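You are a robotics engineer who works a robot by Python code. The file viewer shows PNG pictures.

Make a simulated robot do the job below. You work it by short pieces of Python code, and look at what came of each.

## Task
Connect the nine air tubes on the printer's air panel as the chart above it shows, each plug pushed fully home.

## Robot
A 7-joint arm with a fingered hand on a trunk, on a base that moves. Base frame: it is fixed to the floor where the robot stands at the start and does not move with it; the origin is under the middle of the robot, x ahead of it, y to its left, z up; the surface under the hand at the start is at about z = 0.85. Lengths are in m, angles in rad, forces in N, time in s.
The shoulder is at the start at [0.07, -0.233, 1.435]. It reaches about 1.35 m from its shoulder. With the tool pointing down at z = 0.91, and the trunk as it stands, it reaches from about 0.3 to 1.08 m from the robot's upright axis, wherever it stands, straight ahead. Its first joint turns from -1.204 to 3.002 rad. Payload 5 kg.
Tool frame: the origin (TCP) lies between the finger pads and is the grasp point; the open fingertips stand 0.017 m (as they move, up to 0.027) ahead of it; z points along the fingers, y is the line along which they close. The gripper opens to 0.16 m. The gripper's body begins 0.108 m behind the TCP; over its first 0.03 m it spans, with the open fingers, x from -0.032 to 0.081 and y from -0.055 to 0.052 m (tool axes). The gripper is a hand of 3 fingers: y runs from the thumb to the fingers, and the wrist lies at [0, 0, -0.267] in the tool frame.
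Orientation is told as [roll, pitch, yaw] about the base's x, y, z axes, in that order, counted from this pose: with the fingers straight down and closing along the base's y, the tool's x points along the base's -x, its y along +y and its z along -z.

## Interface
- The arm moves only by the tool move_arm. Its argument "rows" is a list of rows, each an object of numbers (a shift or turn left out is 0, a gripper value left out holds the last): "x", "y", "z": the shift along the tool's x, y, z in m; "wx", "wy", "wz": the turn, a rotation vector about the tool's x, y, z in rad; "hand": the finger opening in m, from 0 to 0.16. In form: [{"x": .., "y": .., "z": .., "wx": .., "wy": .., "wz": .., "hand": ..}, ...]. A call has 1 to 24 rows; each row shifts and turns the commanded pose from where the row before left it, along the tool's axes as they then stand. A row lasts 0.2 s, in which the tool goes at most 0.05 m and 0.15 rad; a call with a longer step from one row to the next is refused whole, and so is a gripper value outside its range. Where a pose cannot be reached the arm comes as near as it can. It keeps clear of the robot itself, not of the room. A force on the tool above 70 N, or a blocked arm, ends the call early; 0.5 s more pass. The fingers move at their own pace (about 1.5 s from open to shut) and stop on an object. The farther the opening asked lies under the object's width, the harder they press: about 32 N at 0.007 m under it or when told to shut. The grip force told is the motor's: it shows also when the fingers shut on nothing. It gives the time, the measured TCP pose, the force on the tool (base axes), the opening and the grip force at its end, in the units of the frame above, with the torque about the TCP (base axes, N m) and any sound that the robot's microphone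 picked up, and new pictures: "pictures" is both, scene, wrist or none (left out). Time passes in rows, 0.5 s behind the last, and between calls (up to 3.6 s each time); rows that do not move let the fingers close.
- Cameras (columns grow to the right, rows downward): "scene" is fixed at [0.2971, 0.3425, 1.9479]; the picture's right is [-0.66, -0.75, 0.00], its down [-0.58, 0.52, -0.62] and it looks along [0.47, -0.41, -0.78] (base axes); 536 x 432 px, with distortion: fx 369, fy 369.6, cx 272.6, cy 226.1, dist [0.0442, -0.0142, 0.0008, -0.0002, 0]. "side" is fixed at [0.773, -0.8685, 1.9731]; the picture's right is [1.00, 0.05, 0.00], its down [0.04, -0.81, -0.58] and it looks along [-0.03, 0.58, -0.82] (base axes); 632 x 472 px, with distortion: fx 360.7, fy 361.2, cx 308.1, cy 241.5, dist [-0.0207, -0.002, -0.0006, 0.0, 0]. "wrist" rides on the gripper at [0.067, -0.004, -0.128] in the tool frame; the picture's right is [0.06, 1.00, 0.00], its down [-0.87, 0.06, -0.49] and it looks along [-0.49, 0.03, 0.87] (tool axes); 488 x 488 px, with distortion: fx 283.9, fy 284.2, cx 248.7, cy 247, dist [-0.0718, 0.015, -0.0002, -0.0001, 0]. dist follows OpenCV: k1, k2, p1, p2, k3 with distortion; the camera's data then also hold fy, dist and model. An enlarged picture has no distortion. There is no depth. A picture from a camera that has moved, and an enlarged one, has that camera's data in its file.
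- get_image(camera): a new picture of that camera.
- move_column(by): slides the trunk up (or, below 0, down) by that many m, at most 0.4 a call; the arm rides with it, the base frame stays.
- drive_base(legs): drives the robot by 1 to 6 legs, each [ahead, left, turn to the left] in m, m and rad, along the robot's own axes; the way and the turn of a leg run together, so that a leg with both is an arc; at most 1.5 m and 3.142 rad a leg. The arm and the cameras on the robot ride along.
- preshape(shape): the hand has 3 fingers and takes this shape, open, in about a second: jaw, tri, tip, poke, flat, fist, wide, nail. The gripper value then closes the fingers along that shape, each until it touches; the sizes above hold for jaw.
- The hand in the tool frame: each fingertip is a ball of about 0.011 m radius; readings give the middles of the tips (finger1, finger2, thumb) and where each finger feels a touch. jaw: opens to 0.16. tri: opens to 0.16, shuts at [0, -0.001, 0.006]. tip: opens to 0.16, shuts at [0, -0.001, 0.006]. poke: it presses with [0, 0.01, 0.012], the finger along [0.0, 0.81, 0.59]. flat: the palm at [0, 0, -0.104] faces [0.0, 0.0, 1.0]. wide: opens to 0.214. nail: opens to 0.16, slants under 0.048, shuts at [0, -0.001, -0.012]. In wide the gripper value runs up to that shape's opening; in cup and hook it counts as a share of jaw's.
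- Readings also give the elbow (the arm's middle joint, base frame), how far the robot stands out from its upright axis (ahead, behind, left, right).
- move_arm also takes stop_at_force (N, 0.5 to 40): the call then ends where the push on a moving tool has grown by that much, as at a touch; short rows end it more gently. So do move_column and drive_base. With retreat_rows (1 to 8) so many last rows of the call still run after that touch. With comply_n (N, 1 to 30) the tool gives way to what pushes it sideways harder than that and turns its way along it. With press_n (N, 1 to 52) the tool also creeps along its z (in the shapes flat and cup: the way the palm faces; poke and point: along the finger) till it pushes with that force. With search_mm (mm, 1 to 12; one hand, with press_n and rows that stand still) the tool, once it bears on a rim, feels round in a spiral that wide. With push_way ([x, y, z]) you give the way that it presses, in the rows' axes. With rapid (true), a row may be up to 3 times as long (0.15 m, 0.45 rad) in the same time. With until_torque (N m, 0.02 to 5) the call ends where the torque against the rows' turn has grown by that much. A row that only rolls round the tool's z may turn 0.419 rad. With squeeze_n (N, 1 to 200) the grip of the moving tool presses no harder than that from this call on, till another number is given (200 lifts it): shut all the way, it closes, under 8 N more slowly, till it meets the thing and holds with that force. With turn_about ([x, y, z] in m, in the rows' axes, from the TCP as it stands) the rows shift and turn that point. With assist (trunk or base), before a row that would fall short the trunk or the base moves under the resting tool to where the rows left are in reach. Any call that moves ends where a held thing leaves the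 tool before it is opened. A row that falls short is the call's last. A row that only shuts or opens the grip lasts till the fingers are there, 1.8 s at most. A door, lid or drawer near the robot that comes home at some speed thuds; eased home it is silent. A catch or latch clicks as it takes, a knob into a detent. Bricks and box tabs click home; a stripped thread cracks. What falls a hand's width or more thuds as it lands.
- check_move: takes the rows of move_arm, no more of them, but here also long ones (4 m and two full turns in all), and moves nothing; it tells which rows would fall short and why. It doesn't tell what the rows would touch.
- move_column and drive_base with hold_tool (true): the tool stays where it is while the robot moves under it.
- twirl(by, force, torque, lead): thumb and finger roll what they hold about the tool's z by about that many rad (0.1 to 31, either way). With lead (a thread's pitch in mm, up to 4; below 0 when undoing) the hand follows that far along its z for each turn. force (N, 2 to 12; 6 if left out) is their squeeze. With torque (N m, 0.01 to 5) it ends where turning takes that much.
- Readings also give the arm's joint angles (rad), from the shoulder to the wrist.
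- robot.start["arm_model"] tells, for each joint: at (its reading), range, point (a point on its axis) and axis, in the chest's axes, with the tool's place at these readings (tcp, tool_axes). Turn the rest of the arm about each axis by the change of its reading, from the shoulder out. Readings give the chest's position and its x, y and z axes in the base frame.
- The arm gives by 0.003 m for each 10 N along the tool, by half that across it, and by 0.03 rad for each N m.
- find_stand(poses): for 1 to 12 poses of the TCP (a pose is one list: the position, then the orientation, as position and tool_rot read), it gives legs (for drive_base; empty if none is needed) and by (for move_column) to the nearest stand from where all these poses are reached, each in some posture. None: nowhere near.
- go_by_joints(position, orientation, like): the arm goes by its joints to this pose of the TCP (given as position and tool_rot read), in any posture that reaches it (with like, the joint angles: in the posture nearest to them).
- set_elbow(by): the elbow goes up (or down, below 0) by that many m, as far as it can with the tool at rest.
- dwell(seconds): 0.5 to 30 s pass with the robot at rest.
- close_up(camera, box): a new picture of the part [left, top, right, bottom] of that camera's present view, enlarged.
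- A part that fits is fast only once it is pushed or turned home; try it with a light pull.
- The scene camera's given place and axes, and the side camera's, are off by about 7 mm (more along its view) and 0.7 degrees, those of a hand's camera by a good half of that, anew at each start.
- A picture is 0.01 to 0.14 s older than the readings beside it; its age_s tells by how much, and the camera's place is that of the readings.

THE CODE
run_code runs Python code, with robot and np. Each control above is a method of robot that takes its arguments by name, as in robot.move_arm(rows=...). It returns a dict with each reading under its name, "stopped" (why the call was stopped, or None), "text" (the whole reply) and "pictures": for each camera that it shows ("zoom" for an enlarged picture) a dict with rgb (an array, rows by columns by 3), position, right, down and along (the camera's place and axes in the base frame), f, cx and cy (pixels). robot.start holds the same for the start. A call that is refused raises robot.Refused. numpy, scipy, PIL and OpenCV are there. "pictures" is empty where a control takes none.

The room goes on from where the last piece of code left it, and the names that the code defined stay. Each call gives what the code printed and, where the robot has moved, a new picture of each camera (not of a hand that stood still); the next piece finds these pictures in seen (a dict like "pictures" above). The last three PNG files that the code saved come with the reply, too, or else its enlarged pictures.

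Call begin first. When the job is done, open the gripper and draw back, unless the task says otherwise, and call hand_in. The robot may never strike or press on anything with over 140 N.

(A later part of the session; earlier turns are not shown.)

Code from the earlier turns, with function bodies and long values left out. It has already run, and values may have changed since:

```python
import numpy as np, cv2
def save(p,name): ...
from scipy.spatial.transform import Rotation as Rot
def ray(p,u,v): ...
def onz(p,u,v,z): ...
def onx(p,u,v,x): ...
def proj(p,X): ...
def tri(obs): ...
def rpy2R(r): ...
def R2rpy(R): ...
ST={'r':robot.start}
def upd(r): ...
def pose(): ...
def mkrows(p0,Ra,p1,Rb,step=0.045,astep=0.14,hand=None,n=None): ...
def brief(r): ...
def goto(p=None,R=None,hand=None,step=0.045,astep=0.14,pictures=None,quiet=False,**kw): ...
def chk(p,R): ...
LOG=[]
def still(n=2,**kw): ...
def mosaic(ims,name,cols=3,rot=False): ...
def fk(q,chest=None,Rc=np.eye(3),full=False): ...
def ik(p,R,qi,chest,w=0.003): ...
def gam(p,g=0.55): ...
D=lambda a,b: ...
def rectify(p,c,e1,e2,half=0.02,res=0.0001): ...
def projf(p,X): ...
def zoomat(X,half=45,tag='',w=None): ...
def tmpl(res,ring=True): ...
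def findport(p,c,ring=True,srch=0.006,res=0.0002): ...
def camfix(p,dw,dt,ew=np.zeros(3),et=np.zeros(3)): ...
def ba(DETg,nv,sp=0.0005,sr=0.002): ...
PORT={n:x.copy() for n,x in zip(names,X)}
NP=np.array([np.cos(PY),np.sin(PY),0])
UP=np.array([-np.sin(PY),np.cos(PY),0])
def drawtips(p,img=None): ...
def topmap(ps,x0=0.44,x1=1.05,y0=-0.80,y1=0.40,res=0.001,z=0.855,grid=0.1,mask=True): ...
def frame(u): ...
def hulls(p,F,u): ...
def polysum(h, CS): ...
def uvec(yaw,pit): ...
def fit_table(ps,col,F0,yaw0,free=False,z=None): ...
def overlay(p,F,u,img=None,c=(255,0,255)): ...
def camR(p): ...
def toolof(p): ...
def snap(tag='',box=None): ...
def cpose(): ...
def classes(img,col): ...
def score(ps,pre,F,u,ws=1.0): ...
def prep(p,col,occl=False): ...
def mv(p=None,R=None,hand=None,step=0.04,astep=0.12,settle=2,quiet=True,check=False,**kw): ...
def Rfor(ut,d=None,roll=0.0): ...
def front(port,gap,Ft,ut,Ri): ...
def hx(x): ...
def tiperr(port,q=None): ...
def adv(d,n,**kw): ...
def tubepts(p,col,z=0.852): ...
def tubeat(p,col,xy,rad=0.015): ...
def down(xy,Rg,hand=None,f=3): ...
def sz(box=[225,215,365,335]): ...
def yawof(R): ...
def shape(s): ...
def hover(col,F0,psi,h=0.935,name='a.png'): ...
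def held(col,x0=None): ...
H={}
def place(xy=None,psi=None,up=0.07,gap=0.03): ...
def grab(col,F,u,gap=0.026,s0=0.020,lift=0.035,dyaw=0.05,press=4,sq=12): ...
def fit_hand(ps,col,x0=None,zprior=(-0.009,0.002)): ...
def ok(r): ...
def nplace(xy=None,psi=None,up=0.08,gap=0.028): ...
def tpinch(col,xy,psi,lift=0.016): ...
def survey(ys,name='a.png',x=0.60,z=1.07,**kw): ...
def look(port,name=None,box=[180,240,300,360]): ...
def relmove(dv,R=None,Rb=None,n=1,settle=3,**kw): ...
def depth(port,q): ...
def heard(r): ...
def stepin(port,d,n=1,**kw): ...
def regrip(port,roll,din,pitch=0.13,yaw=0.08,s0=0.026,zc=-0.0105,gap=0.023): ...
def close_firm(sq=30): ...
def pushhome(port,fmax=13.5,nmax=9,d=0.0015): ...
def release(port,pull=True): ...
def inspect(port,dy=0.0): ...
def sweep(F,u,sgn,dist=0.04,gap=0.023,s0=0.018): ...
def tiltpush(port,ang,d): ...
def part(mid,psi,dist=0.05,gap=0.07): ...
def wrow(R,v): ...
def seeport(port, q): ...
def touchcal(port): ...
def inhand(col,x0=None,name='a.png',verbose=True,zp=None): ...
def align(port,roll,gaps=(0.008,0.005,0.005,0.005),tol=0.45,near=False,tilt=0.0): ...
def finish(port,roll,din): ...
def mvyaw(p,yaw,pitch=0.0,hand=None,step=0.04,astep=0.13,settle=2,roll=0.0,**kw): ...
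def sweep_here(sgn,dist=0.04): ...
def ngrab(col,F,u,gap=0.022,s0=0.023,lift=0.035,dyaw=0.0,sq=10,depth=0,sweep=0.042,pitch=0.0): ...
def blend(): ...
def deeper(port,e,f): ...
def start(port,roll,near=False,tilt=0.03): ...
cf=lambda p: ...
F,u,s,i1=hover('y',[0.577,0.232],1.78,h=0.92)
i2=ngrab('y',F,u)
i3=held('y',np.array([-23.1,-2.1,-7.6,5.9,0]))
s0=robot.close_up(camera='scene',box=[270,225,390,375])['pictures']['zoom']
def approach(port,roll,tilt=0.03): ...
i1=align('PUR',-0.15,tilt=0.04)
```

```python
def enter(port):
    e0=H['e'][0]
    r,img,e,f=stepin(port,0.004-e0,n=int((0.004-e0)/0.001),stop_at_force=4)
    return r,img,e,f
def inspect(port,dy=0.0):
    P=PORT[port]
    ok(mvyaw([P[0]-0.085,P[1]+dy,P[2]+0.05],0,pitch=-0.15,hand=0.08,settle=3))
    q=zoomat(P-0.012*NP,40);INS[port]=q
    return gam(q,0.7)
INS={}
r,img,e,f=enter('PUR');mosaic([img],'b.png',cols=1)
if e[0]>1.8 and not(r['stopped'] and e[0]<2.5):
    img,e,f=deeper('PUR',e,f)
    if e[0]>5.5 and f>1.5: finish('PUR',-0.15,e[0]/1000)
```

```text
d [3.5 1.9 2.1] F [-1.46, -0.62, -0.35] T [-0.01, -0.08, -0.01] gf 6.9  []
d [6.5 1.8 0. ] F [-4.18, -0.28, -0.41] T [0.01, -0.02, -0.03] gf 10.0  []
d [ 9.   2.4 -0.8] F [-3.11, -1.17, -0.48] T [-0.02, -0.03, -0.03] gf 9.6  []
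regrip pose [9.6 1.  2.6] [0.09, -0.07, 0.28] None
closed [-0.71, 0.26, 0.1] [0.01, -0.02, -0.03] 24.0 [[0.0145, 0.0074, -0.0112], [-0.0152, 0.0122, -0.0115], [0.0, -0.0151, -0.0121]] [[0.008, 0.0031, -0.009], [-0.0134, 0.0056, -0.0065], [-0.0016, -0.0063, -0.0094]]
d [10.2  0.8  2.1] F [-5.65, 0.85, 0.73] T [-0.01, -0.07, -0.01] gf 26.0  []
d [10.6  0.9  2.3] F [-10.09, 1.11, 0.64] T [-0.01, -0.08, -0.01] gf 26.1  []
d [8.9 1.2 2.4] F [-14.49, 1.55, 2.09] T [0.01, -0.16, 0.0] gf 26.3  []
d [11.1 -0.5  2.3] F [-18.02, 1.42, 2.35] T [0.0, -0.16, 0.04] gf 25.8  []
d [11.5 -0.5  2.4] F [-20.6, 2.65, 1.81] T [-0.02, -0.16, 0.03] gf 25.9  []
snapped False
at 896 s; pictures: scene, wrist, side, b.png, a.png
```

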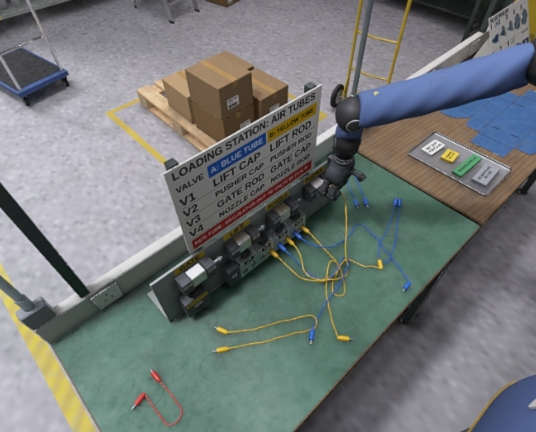

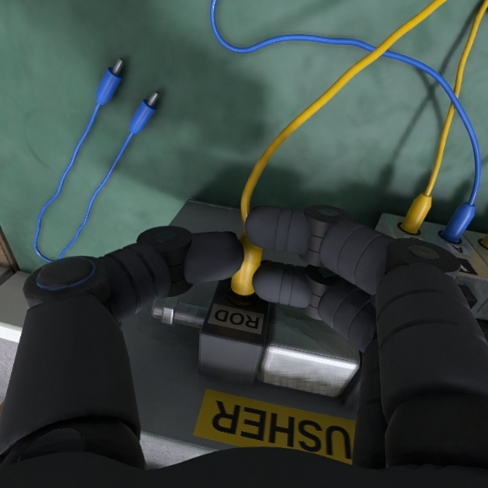

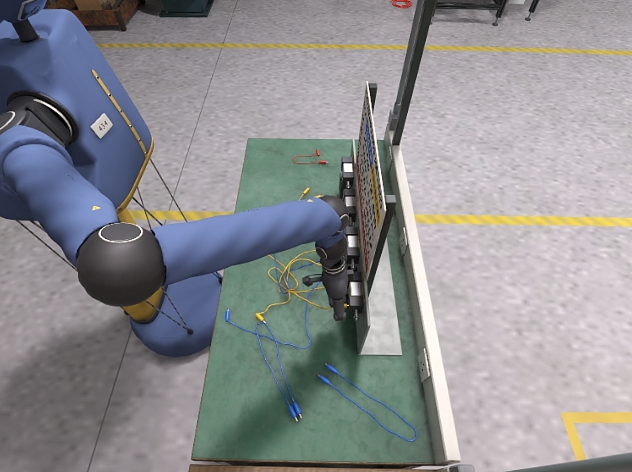

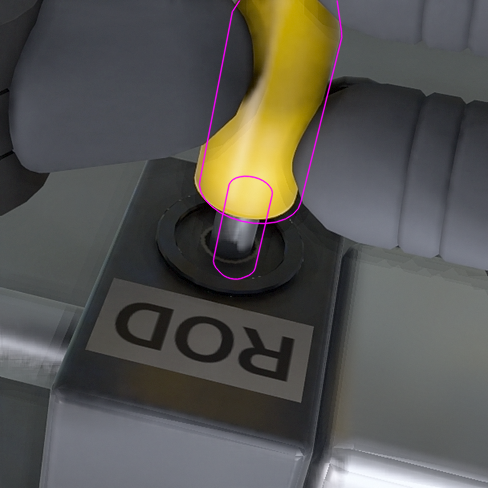

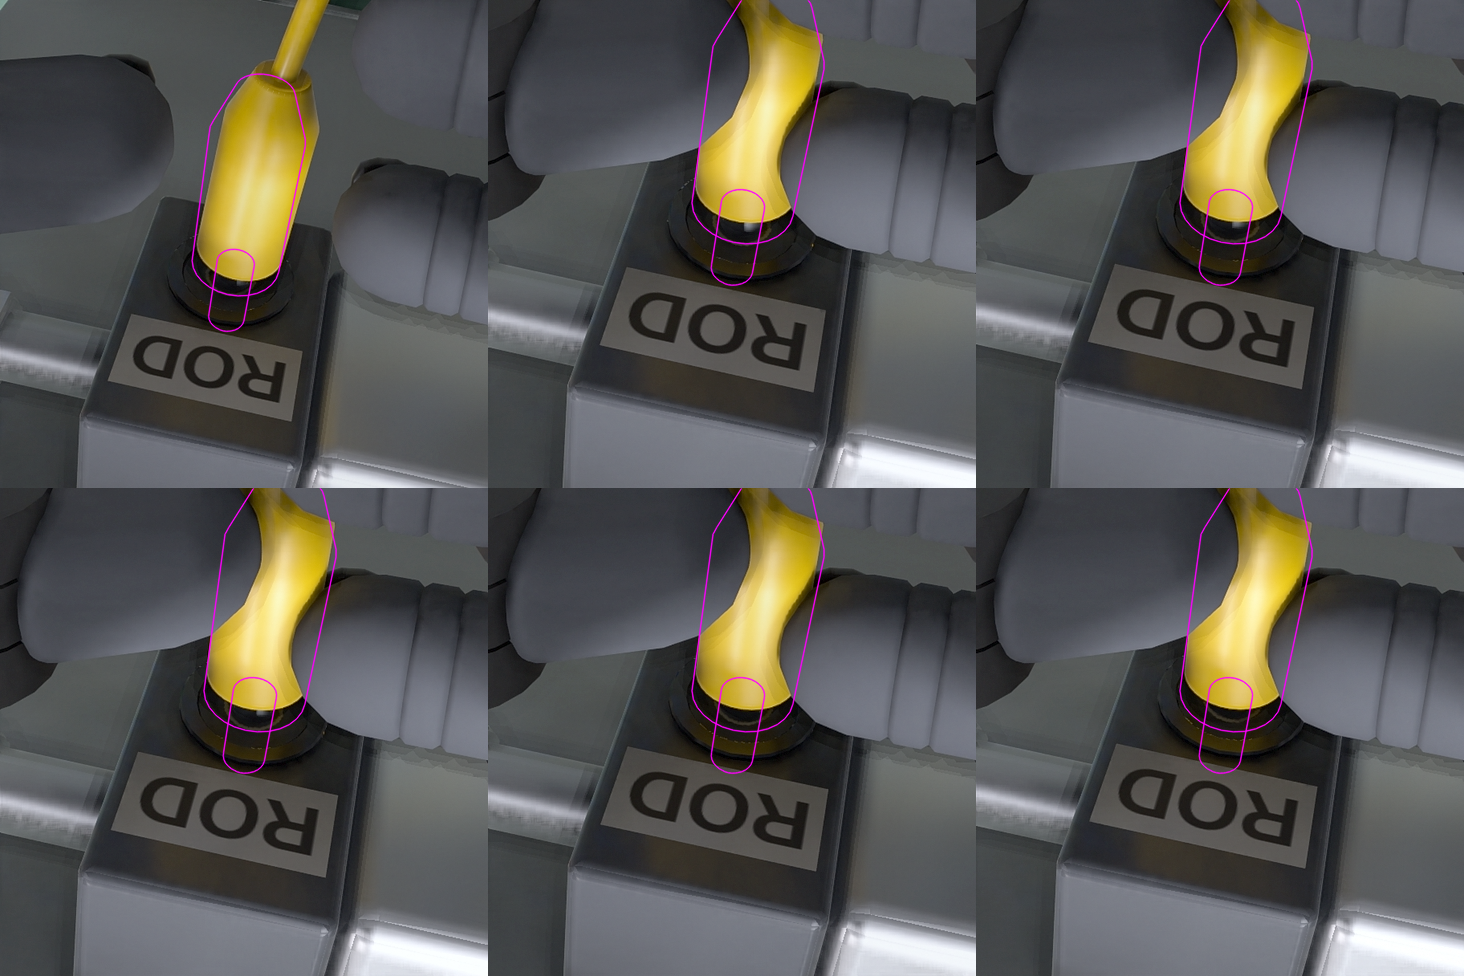

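```python
def avgpose():
    p,R=cpose();return 0.6*p+0.4*np.array(ST['r']['position']),R
def regrip(port,roll,din,pitch=0.13,yaw=0.08,s0=0.026,zc=-0.011,gap=0.023):
    r=upd(robot.move_arm(rows=[{'hand':gap}]+[{'x':0}]*1))
    ut=np.array([-np.cos(yaw)*np.cos(pitch),-np.sin(yaw)*np.cos(pitch),np.sin(pitch)])
    Ft=np.array([0,0.0003,zc])+s0*ut;Ri=Rfor(ut,roll=roll)
    tgt=PORT[port]-NP*(0.014-din)-Ri@Ft
    H['Ft'],H['ut']=Ft,ut
    ok(mv(tgt,Ri,step=0.002,astep=0.04,settle=2))
    for k in range(2):
        p,R=avgpose();e=tgt-p
        if np.linalg.norm(e)<0.0012: break
        relmove(0.7*e,R,settle=2)
    q,img=look(port,box=[175,215,315,355])
    print('regrip pose',depth(port,q).round(1),ST['r'].get('mean force'),ST['r'].get('touch'))
    return img
r,img,e,f=stepin('PUR',-0.006,n=2)
i0=regrip('PUR',-0.15,0.009);mosaic([gam(i0,0.7),sz([315,265,375,325])],'a.png',cols=2)
```

```text
d [10.5 -0.2  1.6] F [-3.58, 1.64, 0.67] T [-0.02, 0.0, 0.06] gf 26.0  []
regrip pose [8.  0.2 0.2] [-0.24, 0.31, 0.07] None
at 900 s; pictures: scene, wrist, side, a.png
```

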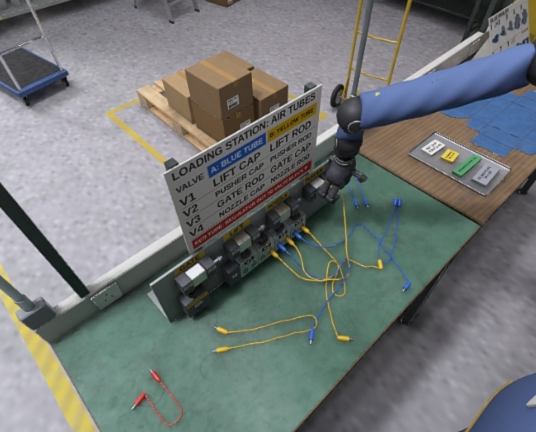

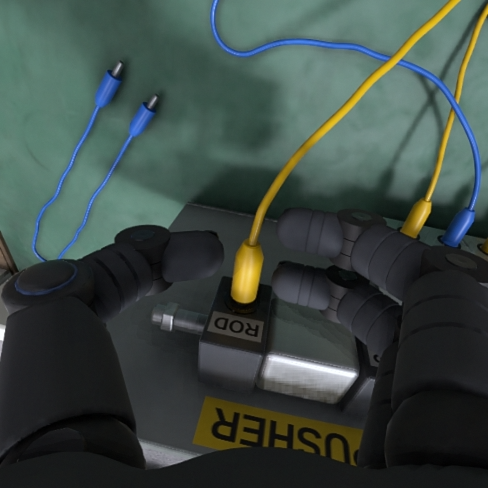

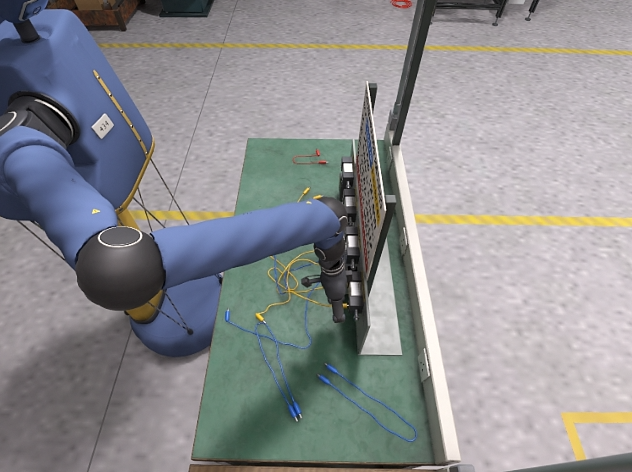

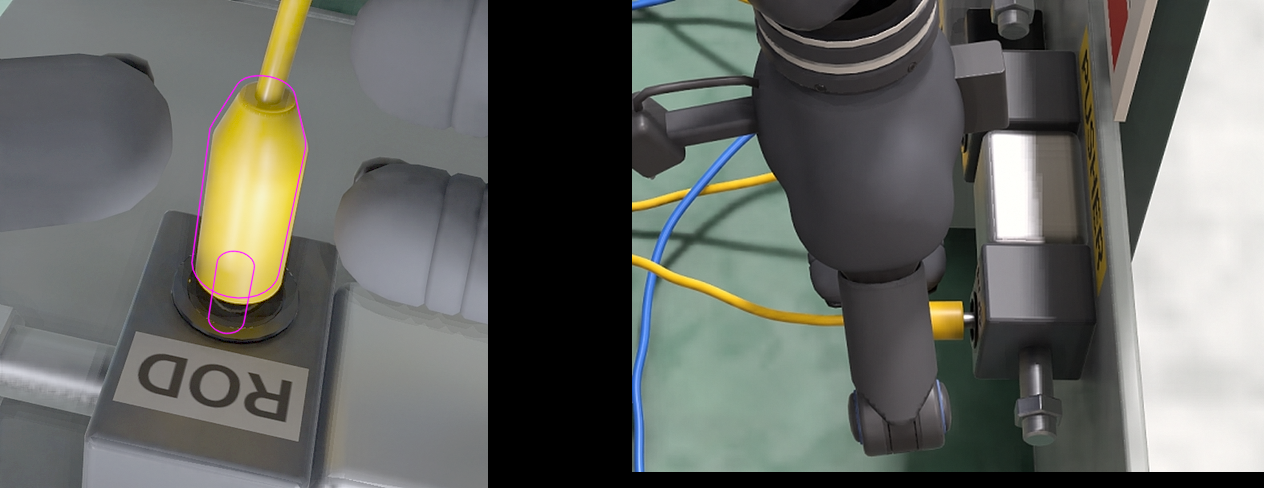

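```python
def closepush(port,i0=None):
    close_firm(26)
    sn,ims,f=pushhome(port,nmax=12,d=0.0016);print('snapped',sn)
    pre=[] if i0 is None else [i0]
    if sn:
        i1=release(port);i2=inspect(port);mosaic(pre+[i1,i2],'a.png')
    else: mosaic(pre+ims[-5:],'a.png')
    return sn
def finish(port,roll,din):
    relmove(-NP*0.0007,settle=1)
    return closepush(port,regrip(port,roll,min(din,0.009)))
relmove(NP*0.0008,settle=1)
closepush('PUR')
```

```text
closed [-0.26, 0.36, 0.27] [0.0, -0.01, -0.02] 25.6 [[0.0147, 0.0064, -0.0119], [-0.0148, 0.013, -0.0135], [-0.0005, -0.0153, -0.0132]] [[0.0059, 0.0047, -0.0105], [-0.014, 0.0061, -0.0108], [-0.002, -0.0065, -0.0108]]
d [9.8 0.3 0.3] F [-3.1, -0.28, 0.23] T [0.06, -0.07, 0.0] gf 25.7  []
d [10.1  0.5  0.4] F [-7.4, -0.38, 0.02] T [-0.02, -0.1, 0.01] gf 26.0  []
d [10.   0.3  0.4] F [-10.31, -0.2, 0.25] T [0.03, -0.11, 0.0] gf 26.0  []
d [11.6  0.5  2. ] F [-8.75, -0.38, 1.37] T [0.03, -0.13, 0.05] gf 26.0  []
d [13.  -0.2  1. ] F [-9.18, -0.04, 0.81] T [0.01, -0.12, 0.04] gf 25.8  []
d [14.5  1.1  0.3] F [-12.88, 0.03, 2.68] T [-0.01, -0.2, 0.04] gf 26.3  []
d [14.7  1.1  0.6] F [-17.42, -0.49, 1.73] T [-0.01, -0.15, 0.02] gf 26.5  []
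d [14.9  0.3  0.8] F [-21.83, -0.68, 2.3] T [0.04, -0.24, 0.01] gf 26.1  []
snapped False
at 911 s; pictures: scene, wrist, side, a.png
```

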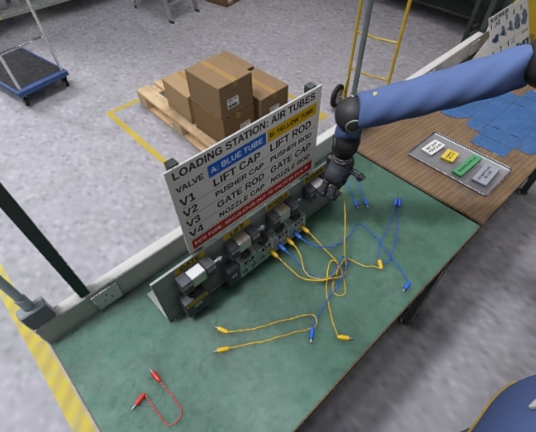

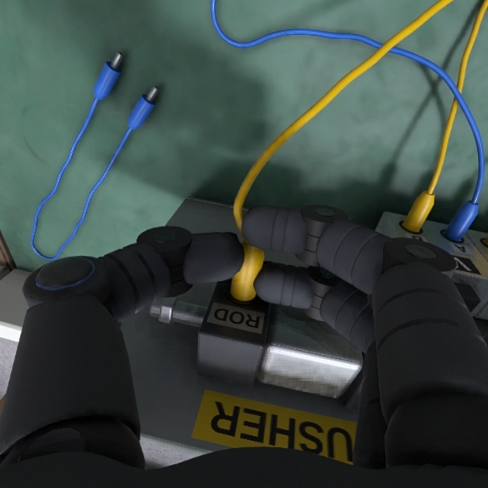

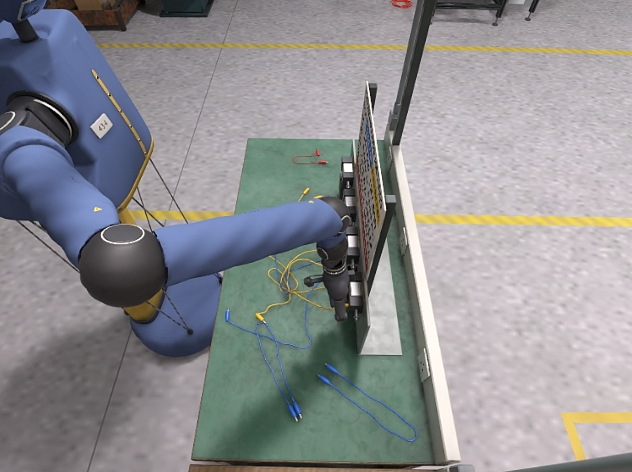

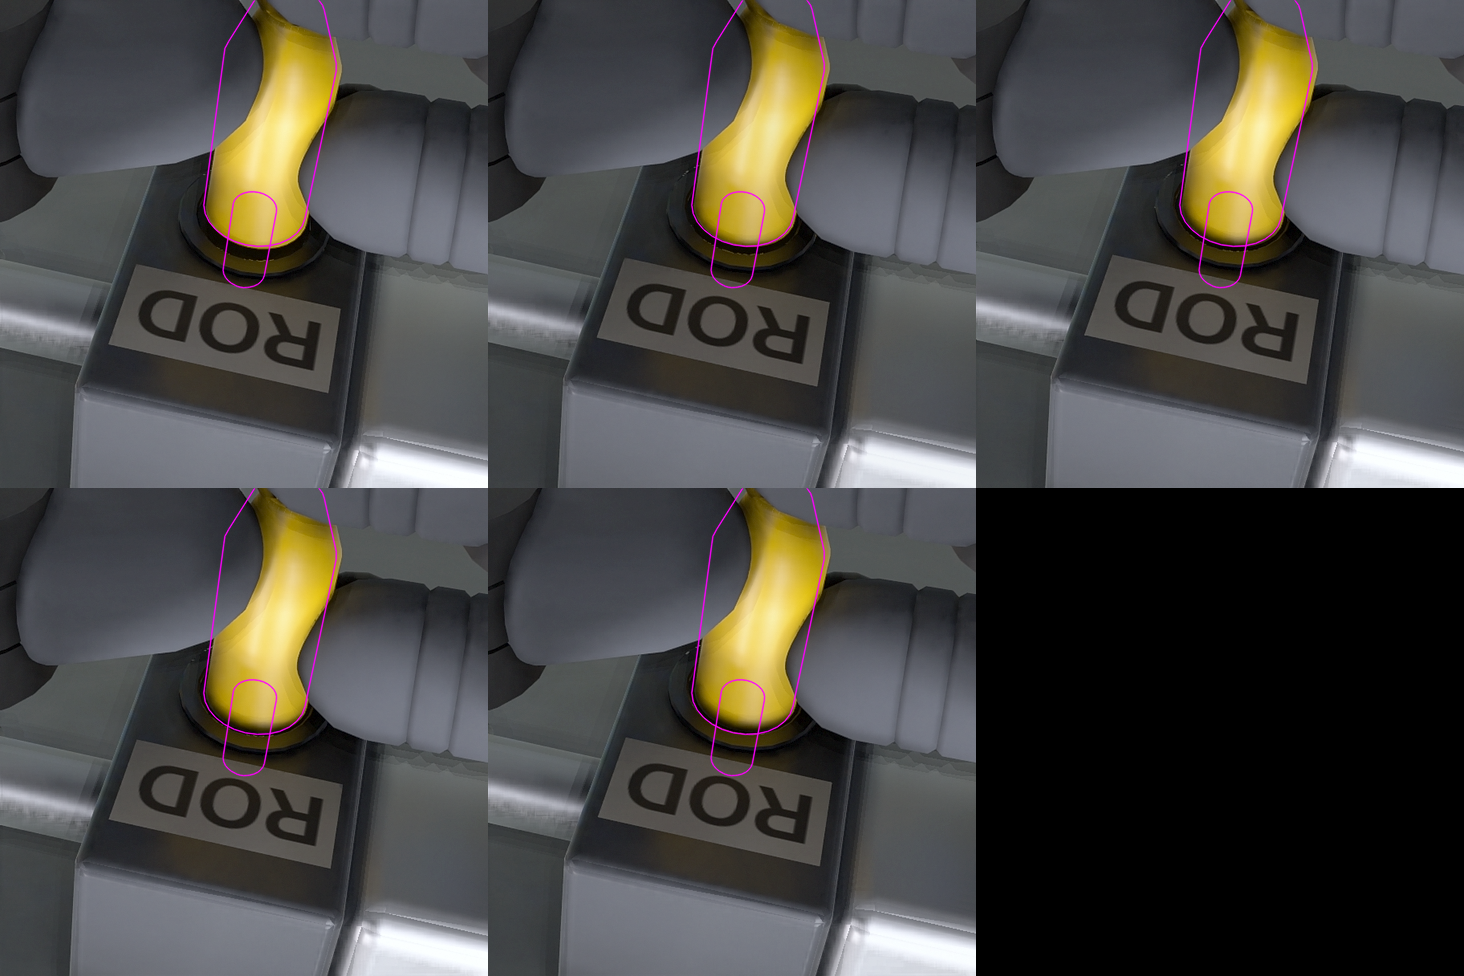

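```python
SND=[]
def _snap(tag='',box=None):
    r=robot.get_image(camera='wrist') if box is None else robot.close_up(camera='wrist',box=box)
    if 'heard' in r['text']: SND.append(r['text']);print('in picture reply:',heard(r))
    p=dict(r['pictures']['wrist' if box is None else 'zoom']); p['tcp'],p['R']=pose(); p['tag']=tag; p['tips']=ST['r'].get('fingertips')
    LOG.append(p); return p
ims=[]
r,img,e,f=stepin('PUR',-0.007,n=3);ims.append(img)
for k in range(5):
    if f<-6: break
    r,img,e,f=stepin('PUR',-0.001);ims.append(img)
s0=sz([315,265,375,325])
mosaic([gam(i,0.7) for i in ims[-2:]]+[s0],'a.png')
```

```text
d [12.1 -0.8  0.2] F [-1.35, -1.26, 1.19] T [-0.01, -0.01, 0.02] gf 17.2  []
d [12.  -0.7  0.4] F [1.08, -0.32, 0.42] T [0.01, -0.01, -0.02] gf 18.4  []
d [13.5  0.6  0.8] F [3.08, -0.04, 0.1] T [-0.04, 0.05, 0.02] gf 26.2  []
d [13.2  0.7  1. ] F [6.85, 0.96, -0.07] T [-0.02, 0.07, -0.02] gf 25.9  []
at 915 s; pictures: scene, wrist, side, a.png
```

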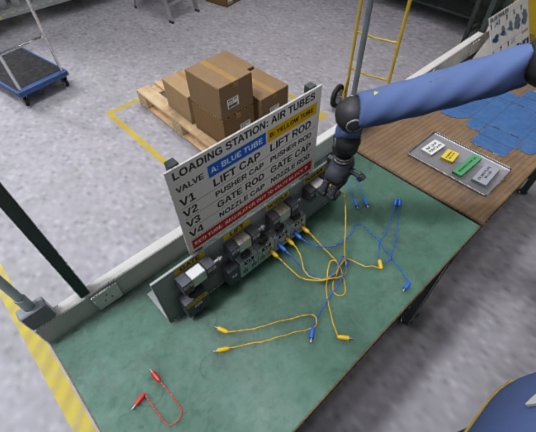

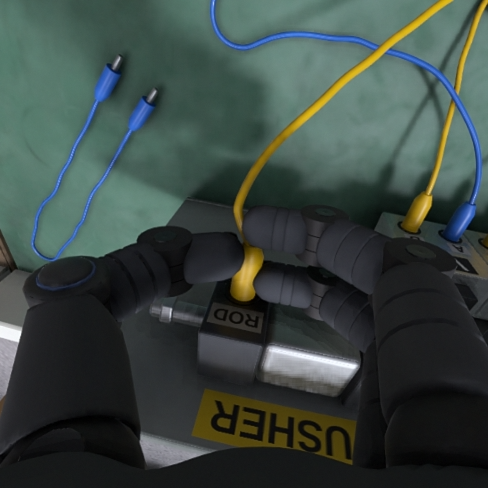

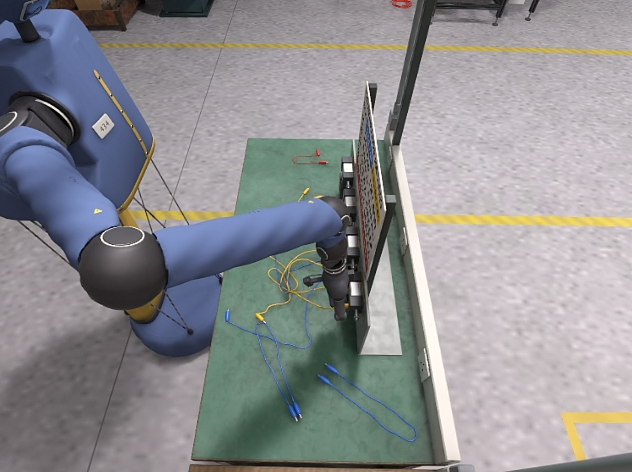

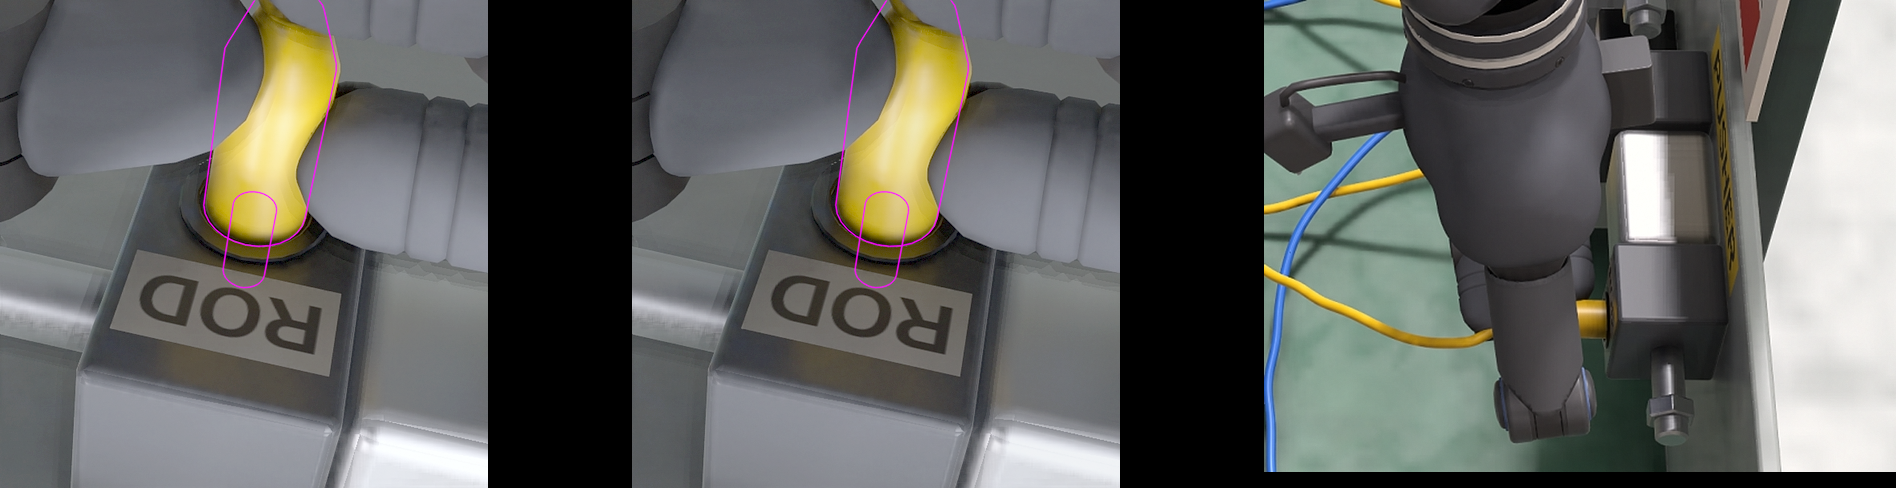

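```python
def pushhome(port,fmax=13.5,nmax=9,d=0.0015):
    ims=[];snapped=False;after=0;n0=len(SND)
    for k in range(nmax):
        r,img,e,f=stepin(port,d);ims.append(img)
        if snapped: after+=1
        if heard(r) or len(SND)>n0: snapped=True
        if (snapped and (f>fmax or after>=3)) or f>20 or abs(r['wrist_torque'][1])>0.5: break
    return snapped,ims,f
r,img,e,f=stepin('PUR',0.004,n=3)
while f<13: r,img,e,f=stepin('PUR',0.0015)
i1=release('PUR',pull=False);i2=inspect('PUR');mosaic([i1,i2],'a.png',cols=2)
ms=survey([-0.55,-0.3,-0.05,0.15],'b.png',y0=-0.8,y1=0.4,z=1.1,x=0.58)
```

```text
d [14.5  0.3  1.5] F [-5.86, 0.34, 2.03] T [0.05, -0.09, 0.02] gf 26.2  []
d [14.6  0.4  1.5] F [-7.6, -0.67, 2.94] T [0.02, -0.12, 0.05] gf 25.9  []
d [14.7  0.3  1.4] F [-10.42, 0.3, 3.23] T [-0.01, -0.17, 0.07] gf 25.7  []
d [14.9  0.1  1.3] F [-14.31, 0.47, 3.77] T [0.05, -0.24, 0.08] gf 25.7  []
d [14.4  0.2  1.4] F [-3.77, -0.1, 3.05] T [0.0, -0.07, 0.06] gf 26.1  []
at 936 s; pictures: scene, wrist, side, a.png, b.png
```

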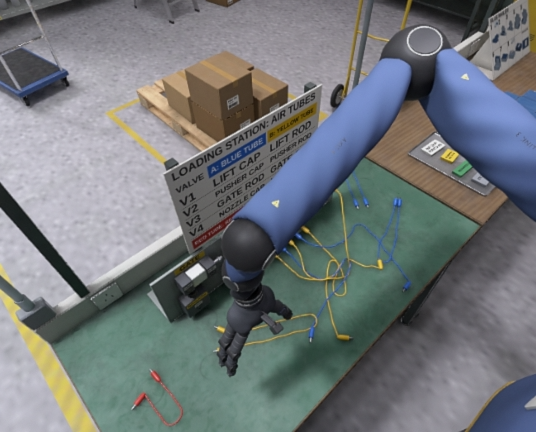

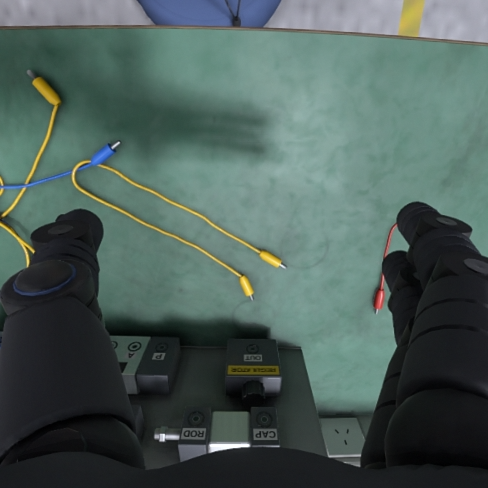

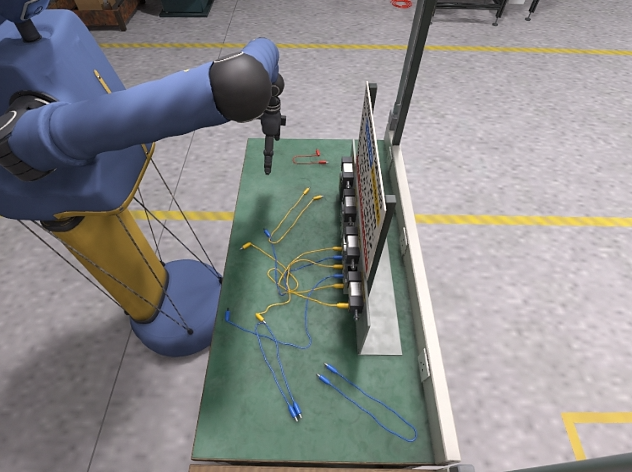

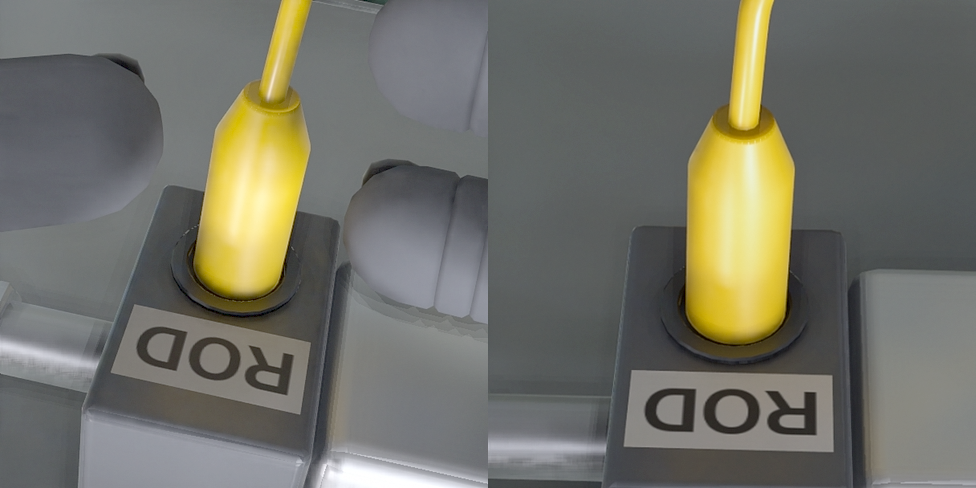

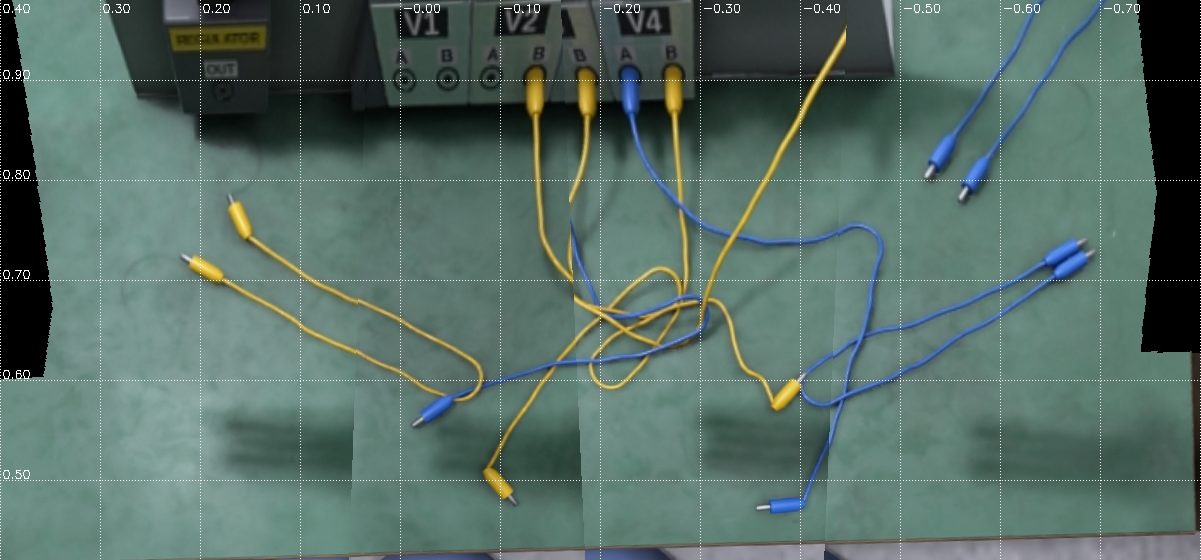

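```python
mvyaw([0.60,-0.45,1.12],0.5,hand=0.045,settle=0)
mvyaw([0.76,-0.60,1.08],2.55,hand=0.045,settle=0)
F,u,s,i1=hover('b',[0.790,-0.566],2.55,h=0.92)
assert s>250
i2=ngrab('b',F,u,sq=8);mosaic([i1,i2],'a.png',cols=2)
def chkpath(wps):
    p0,Ra=cpose();rows=[]
    for p,e in wps:
        R=rpy2R(e);rows+=mkrows(p0,Ra,np.array(p,float),R,n=max(2,24//len(wps)));p0,Ra=np.array(p,float),R
    return robot.check_move(rows=rows[:24])['text']
print(ST['r']['joint angles'])
print(chkpath([([0.85,-0.65,1.08],[0,0,1.3]),([0.82,-0.62,1.25],[0,-0.4,0.1]),([0.76,-0.55,1.48],[0,-0.9,0]),([0.74,-0.15,1.5],[0,-0.9,0.2]),([0.68,0.25,1.48],[0,-0.9,0.3]),([0.66,0.1,1.15],[0,-0.3,0.0])]))
```

```text
plug [ 0.7905 -0.5662  0.8565] psi 2.553 score 377
down [ 0.8104 -0.5779  0.858 ] [0.0005 0.0007] [0.4, -0.2, 3.0] [None, None, [-0.0001, -0.0354, -0.006]]
sweep first
plug [ 0.7759 -0.5935  0.8565] psi 2.657 score 416
down [ 0.7989 -0.6052  0.8485] [ 0.0024 -0.0015] [-0.5, 1.0, 3.3] [None, [-0.0135, 0.0188, -0.0015], [0.0002, -0.0231, -0.0021]]
gf 6.2 tips [[0.0154, 0.0073, -0.0111], [-0.0142, 0.0144, -0.0109], [0.0006, -0.0173, -0.013]] touch [[0.0072, 0.0013, -0.0102], [-0.0155, 0.0054, -0.0087], [-0.0006, -0.0083, -0.0101]] None
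inhand F [-0.0268  0.0004 -0.0065] yaw -0.047 pitch 0.025 tip [-0.0408  0.001  -0.0062] score 533 touchz [-0.0102, -0.0087, -0.0101]
[1.597, 0.965, -2.07, 1.332, -1.112, 0.113, -2.264]
every row is in reach
fingertips at the last pose, as now bent (base frame): [[0.639, 0.108, 1.154], [0.667, 0.115, 1.163], [0.652, 0.084, 1.16]]
at 971 s; pictures: scene, wrist, side, a.png
```

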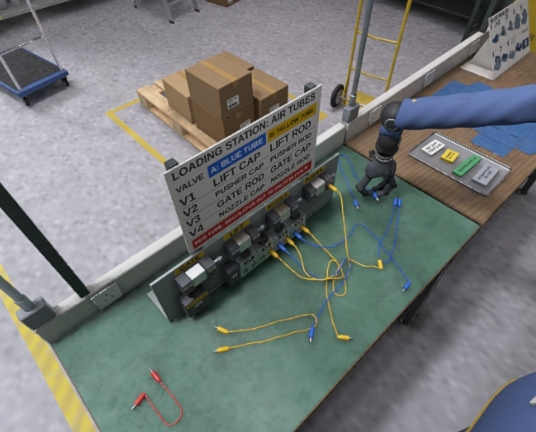

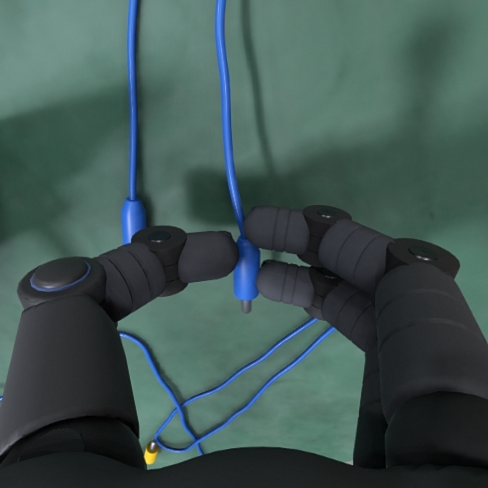

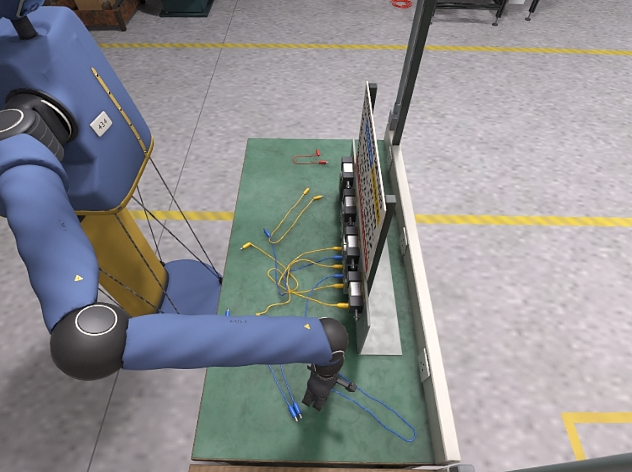

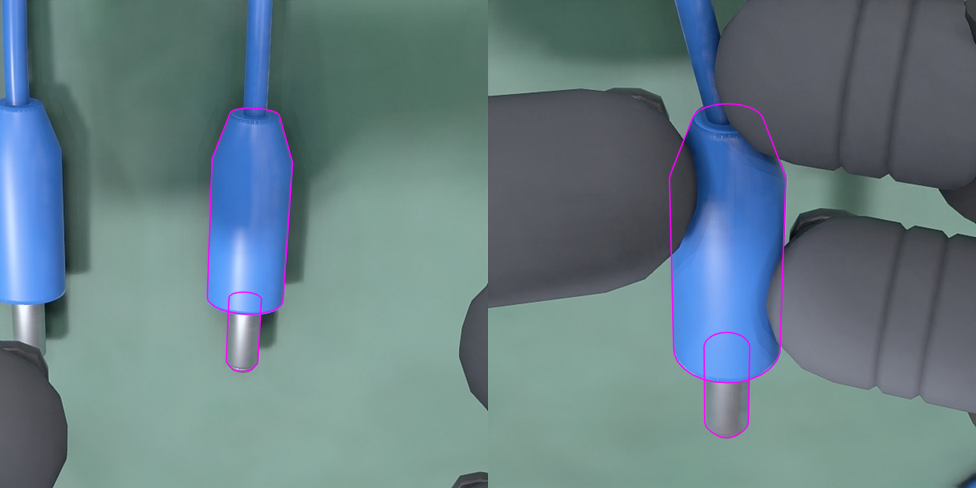

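```python
Fw,ps=nplace(up=0.04)
F,u,s,i1=hover('b',Fw,ps,h=0.91);assert s>250
i2=ngrab('b',F,u,s0=0.0205,sq=8,dyaw=0.05)
assert H['Ft'][0]>-0.0245
ok(mvyaw([0.85,-0.65,1.08],1.3,step=0.025,settle=0))
ok(mvyaw([0.82,-0.62,1.25],0.1,pitch=-0.4,step=0.025,settle=0))
ok(mvyaw([0.76,-0.55,1.48],0.0,pitch=-0.9,step=0.025,settle=3));print(ST['r']['joint angles'],ST['r']['elbow'],ST['r'].get('touch'))
mosaic([i2,robot.close_up(camera='scene',box=[300,50,500,250])['pictures']['zoom']],'a.png',cols=2)
```

```text
placed [ 0.7963 -0.6058  0.8488] [ 0.7725 -0.5936  0.8553] 2.70049029435545
plug [ 0.775  -0.5937  0.8565] psi 2.703 score 415
down [ 0.7939 -0.6017  0.8486] [0.0001 0.0002] [-1.6, 0.2, 3.1] [[0.0177, 0.0176, -0.0014], [-0.0136, 0.0185, -0.0016], [-0.0001, -0.0237, -0.003]]
gf 5.2 tips [[0.0155, 0.0127, -0.0123], [-0.0141, 0.0135, -0.0122], [0.0003, -0.0164, -0.0127]] touch [[0.0107, 0.0047, -0.0098], [-0.0146, 0.0037, -0.0086], [-0.0003, -0.007, -0.0112]] None
inhand F [-0.0217 -0.0027 -0.0078] yaw 0.124 pitch 0.020 tip [-0.0356 -0.0044 -0.0075] score 573 touchz [-0.0098, -0.0086, -0.0112]
[2.271, 1.395, -1.688, 2.039, -1.304, -0.173, 0.618] [0.1769, -0.7797, 1.5183] [[0.0121, 0.0051, -0.0095], [-0.0141, 0.0041, -0.0086], [-0.0017, -0.0073, -0.0094]]
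at 1001 s; pictures: scene, wrist, side, a.png
```

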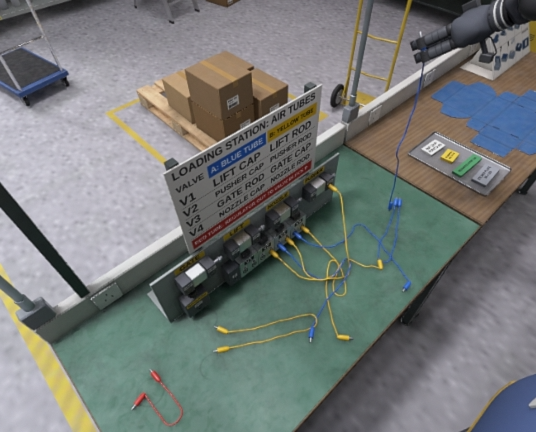

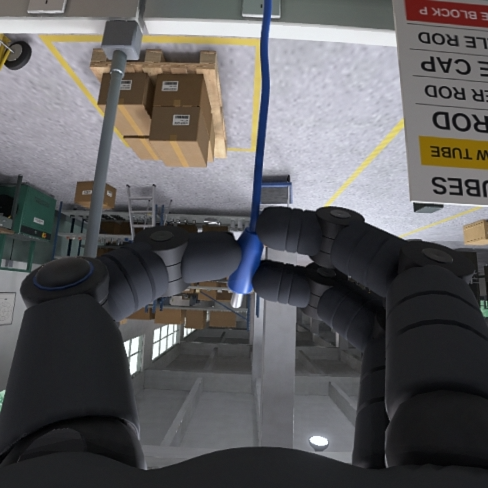

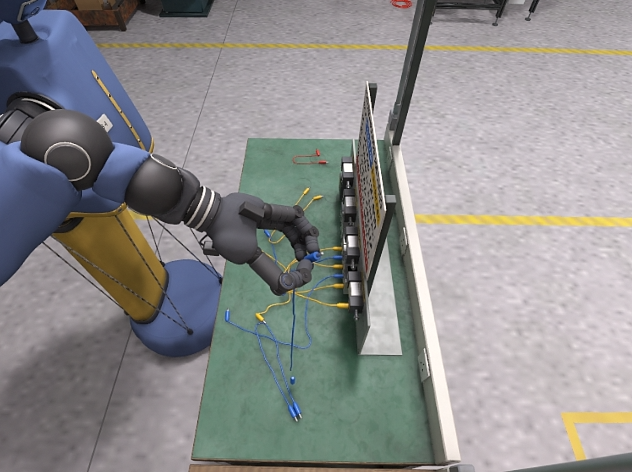

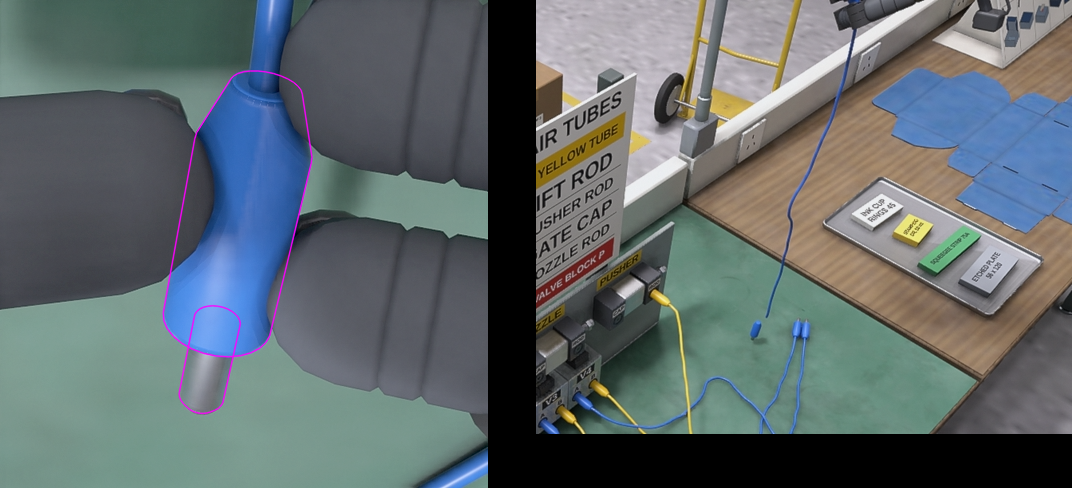

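```python
r=still(3);print(r['text'])
a=robot.close_up(camera='scene',box=[365,175,425,235])['pictures']['zoom'];b=sz([265,350,325,410]);mosaic([a,b],'a.png',cols=2)
```

```text
clock: 1005.5
position: [0.7608, -0.5517, 1.4785]
tool_rot: [0.0, -0.897, -0.001]
force: [0.6, -1.0, 0.9]
mean force: [-0.04, 0.0, -0.12]
wrist_torque: [-0.01, -0.01, -0.02]
finger_gap: 0.0048
grip_force: 5.3
shape: nail
fingertips: [[0.0154, 0.0123, -0.0113], [-0.0147, 0.0124, -0.011], [0.0003, -0.0164, -0.0127]]
touch: [[0.0106, 0.0049, -0.0092], [-0.0142, 0.0034, -0.0091], [-0.0006, -0.0068, -0.0102]]
joint angles: [2.271, 1.395, -1.688, 2.039, -1.304, -0.173, 0.618]
elbow: [0.1769, -0.7797, 1.5183]
joints allow a turn about the tool's z of: [2.269, -3.491]
trunk travel left (down, up): [-0.823, 0.117]
robot x, y, heading: [-0.0044, -0.0013, 0.002]
stands out: [0.778, 0.28, 0.28, 0.874]
chest position: [0.0035, -0.0079, 1.4351]
chest axes: [[1.0, 0.0, -0.0027], [0.0, 1.0, 0.006], [0.0027, -0.006, 1.0]]
at 1007 s; pictures: scene, wrist, side, a.png
```

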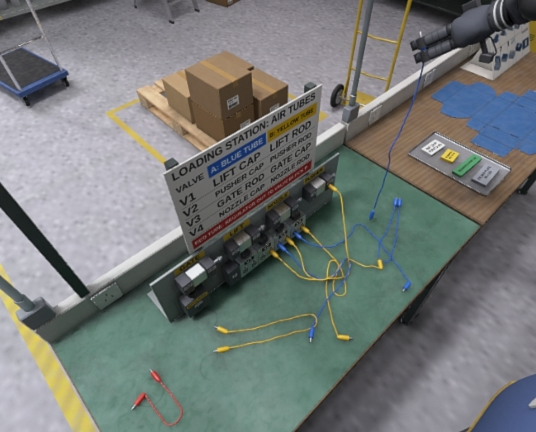

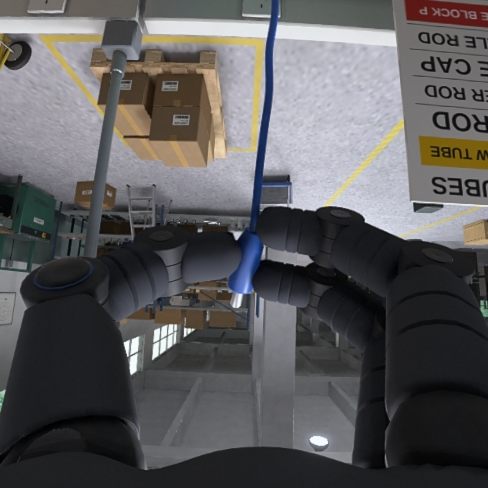

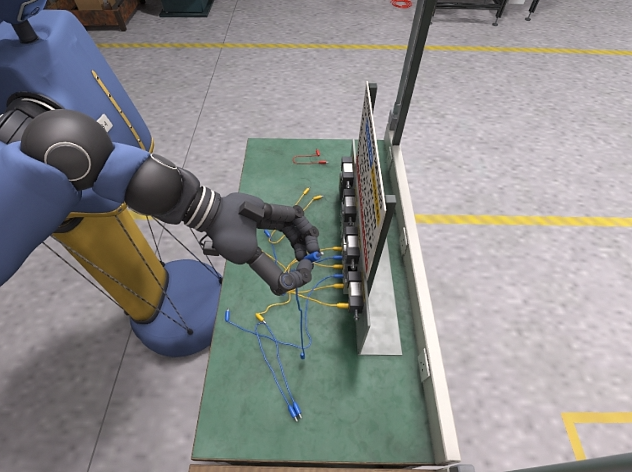

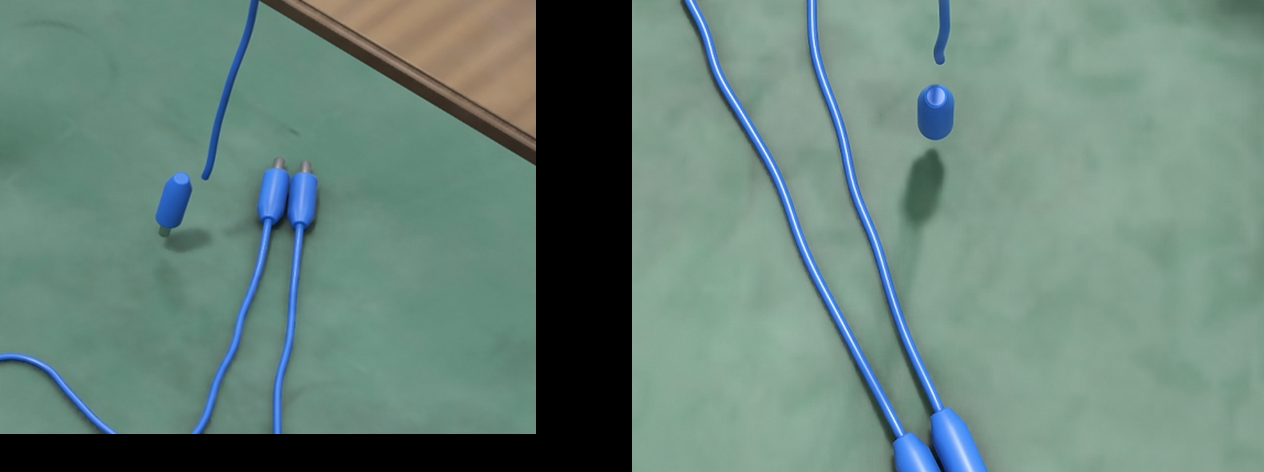

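```python
def smooth(p,R,n=24):
    p0,Ra=cpose();k=n//3;v=np.r_[(np.arange(k)+.5)/k,np.ones(n-2*k),(np.arange(k)[::-1]+.5)/k];s=np.cumsum(v)/v.sum()
    rv=Rot.from_matrix(Ra.T@R).as_rotvec();rows=[];pp,RR=p0,Ra
    for t in s:
        pn=p0+(np.array(p)-p0)*t;Rn=Ra@Rot.from_rotvec(rv*t).as_matrix();rows+=mkrows(pp,RR,pn,Rn,n=1);pp,RR=pn,Rn
    t=robot.check_move(rows=rows)['text']
    if 'would fall short' in t: raise RuntimeError(t)
    r=ok(upd(robot.move_arm(rows=rows)));print(r['joint angles'],r['elbow'],heard(r));return r
mv([0.76,-0.55,1.445],step=0.012,settle=8)
smooth([0.72,-0.52,1.60],rpy2R([0,-1.0,0]),n=21)
print(chkpath([([0.70,-0.1,1.6],[0,-1.0,0.15]),([0.66,0.22,1.6],[0,-1.0,0.3])]))
```

```text
[2.436, 1.328, -1.623, 2.054, -1.431, -0.113, 0.717] [0.1815, -0.7701, 1.5563] []
every row is in reach
fingertips at the last pose, as now bent (base frame): [[0.64, 0.225, 1.592], [0.656, 0.23, 1.618], [0.655, 0.201, 1.606]]
at 1021 s; pictures: scene, wrist, side
```

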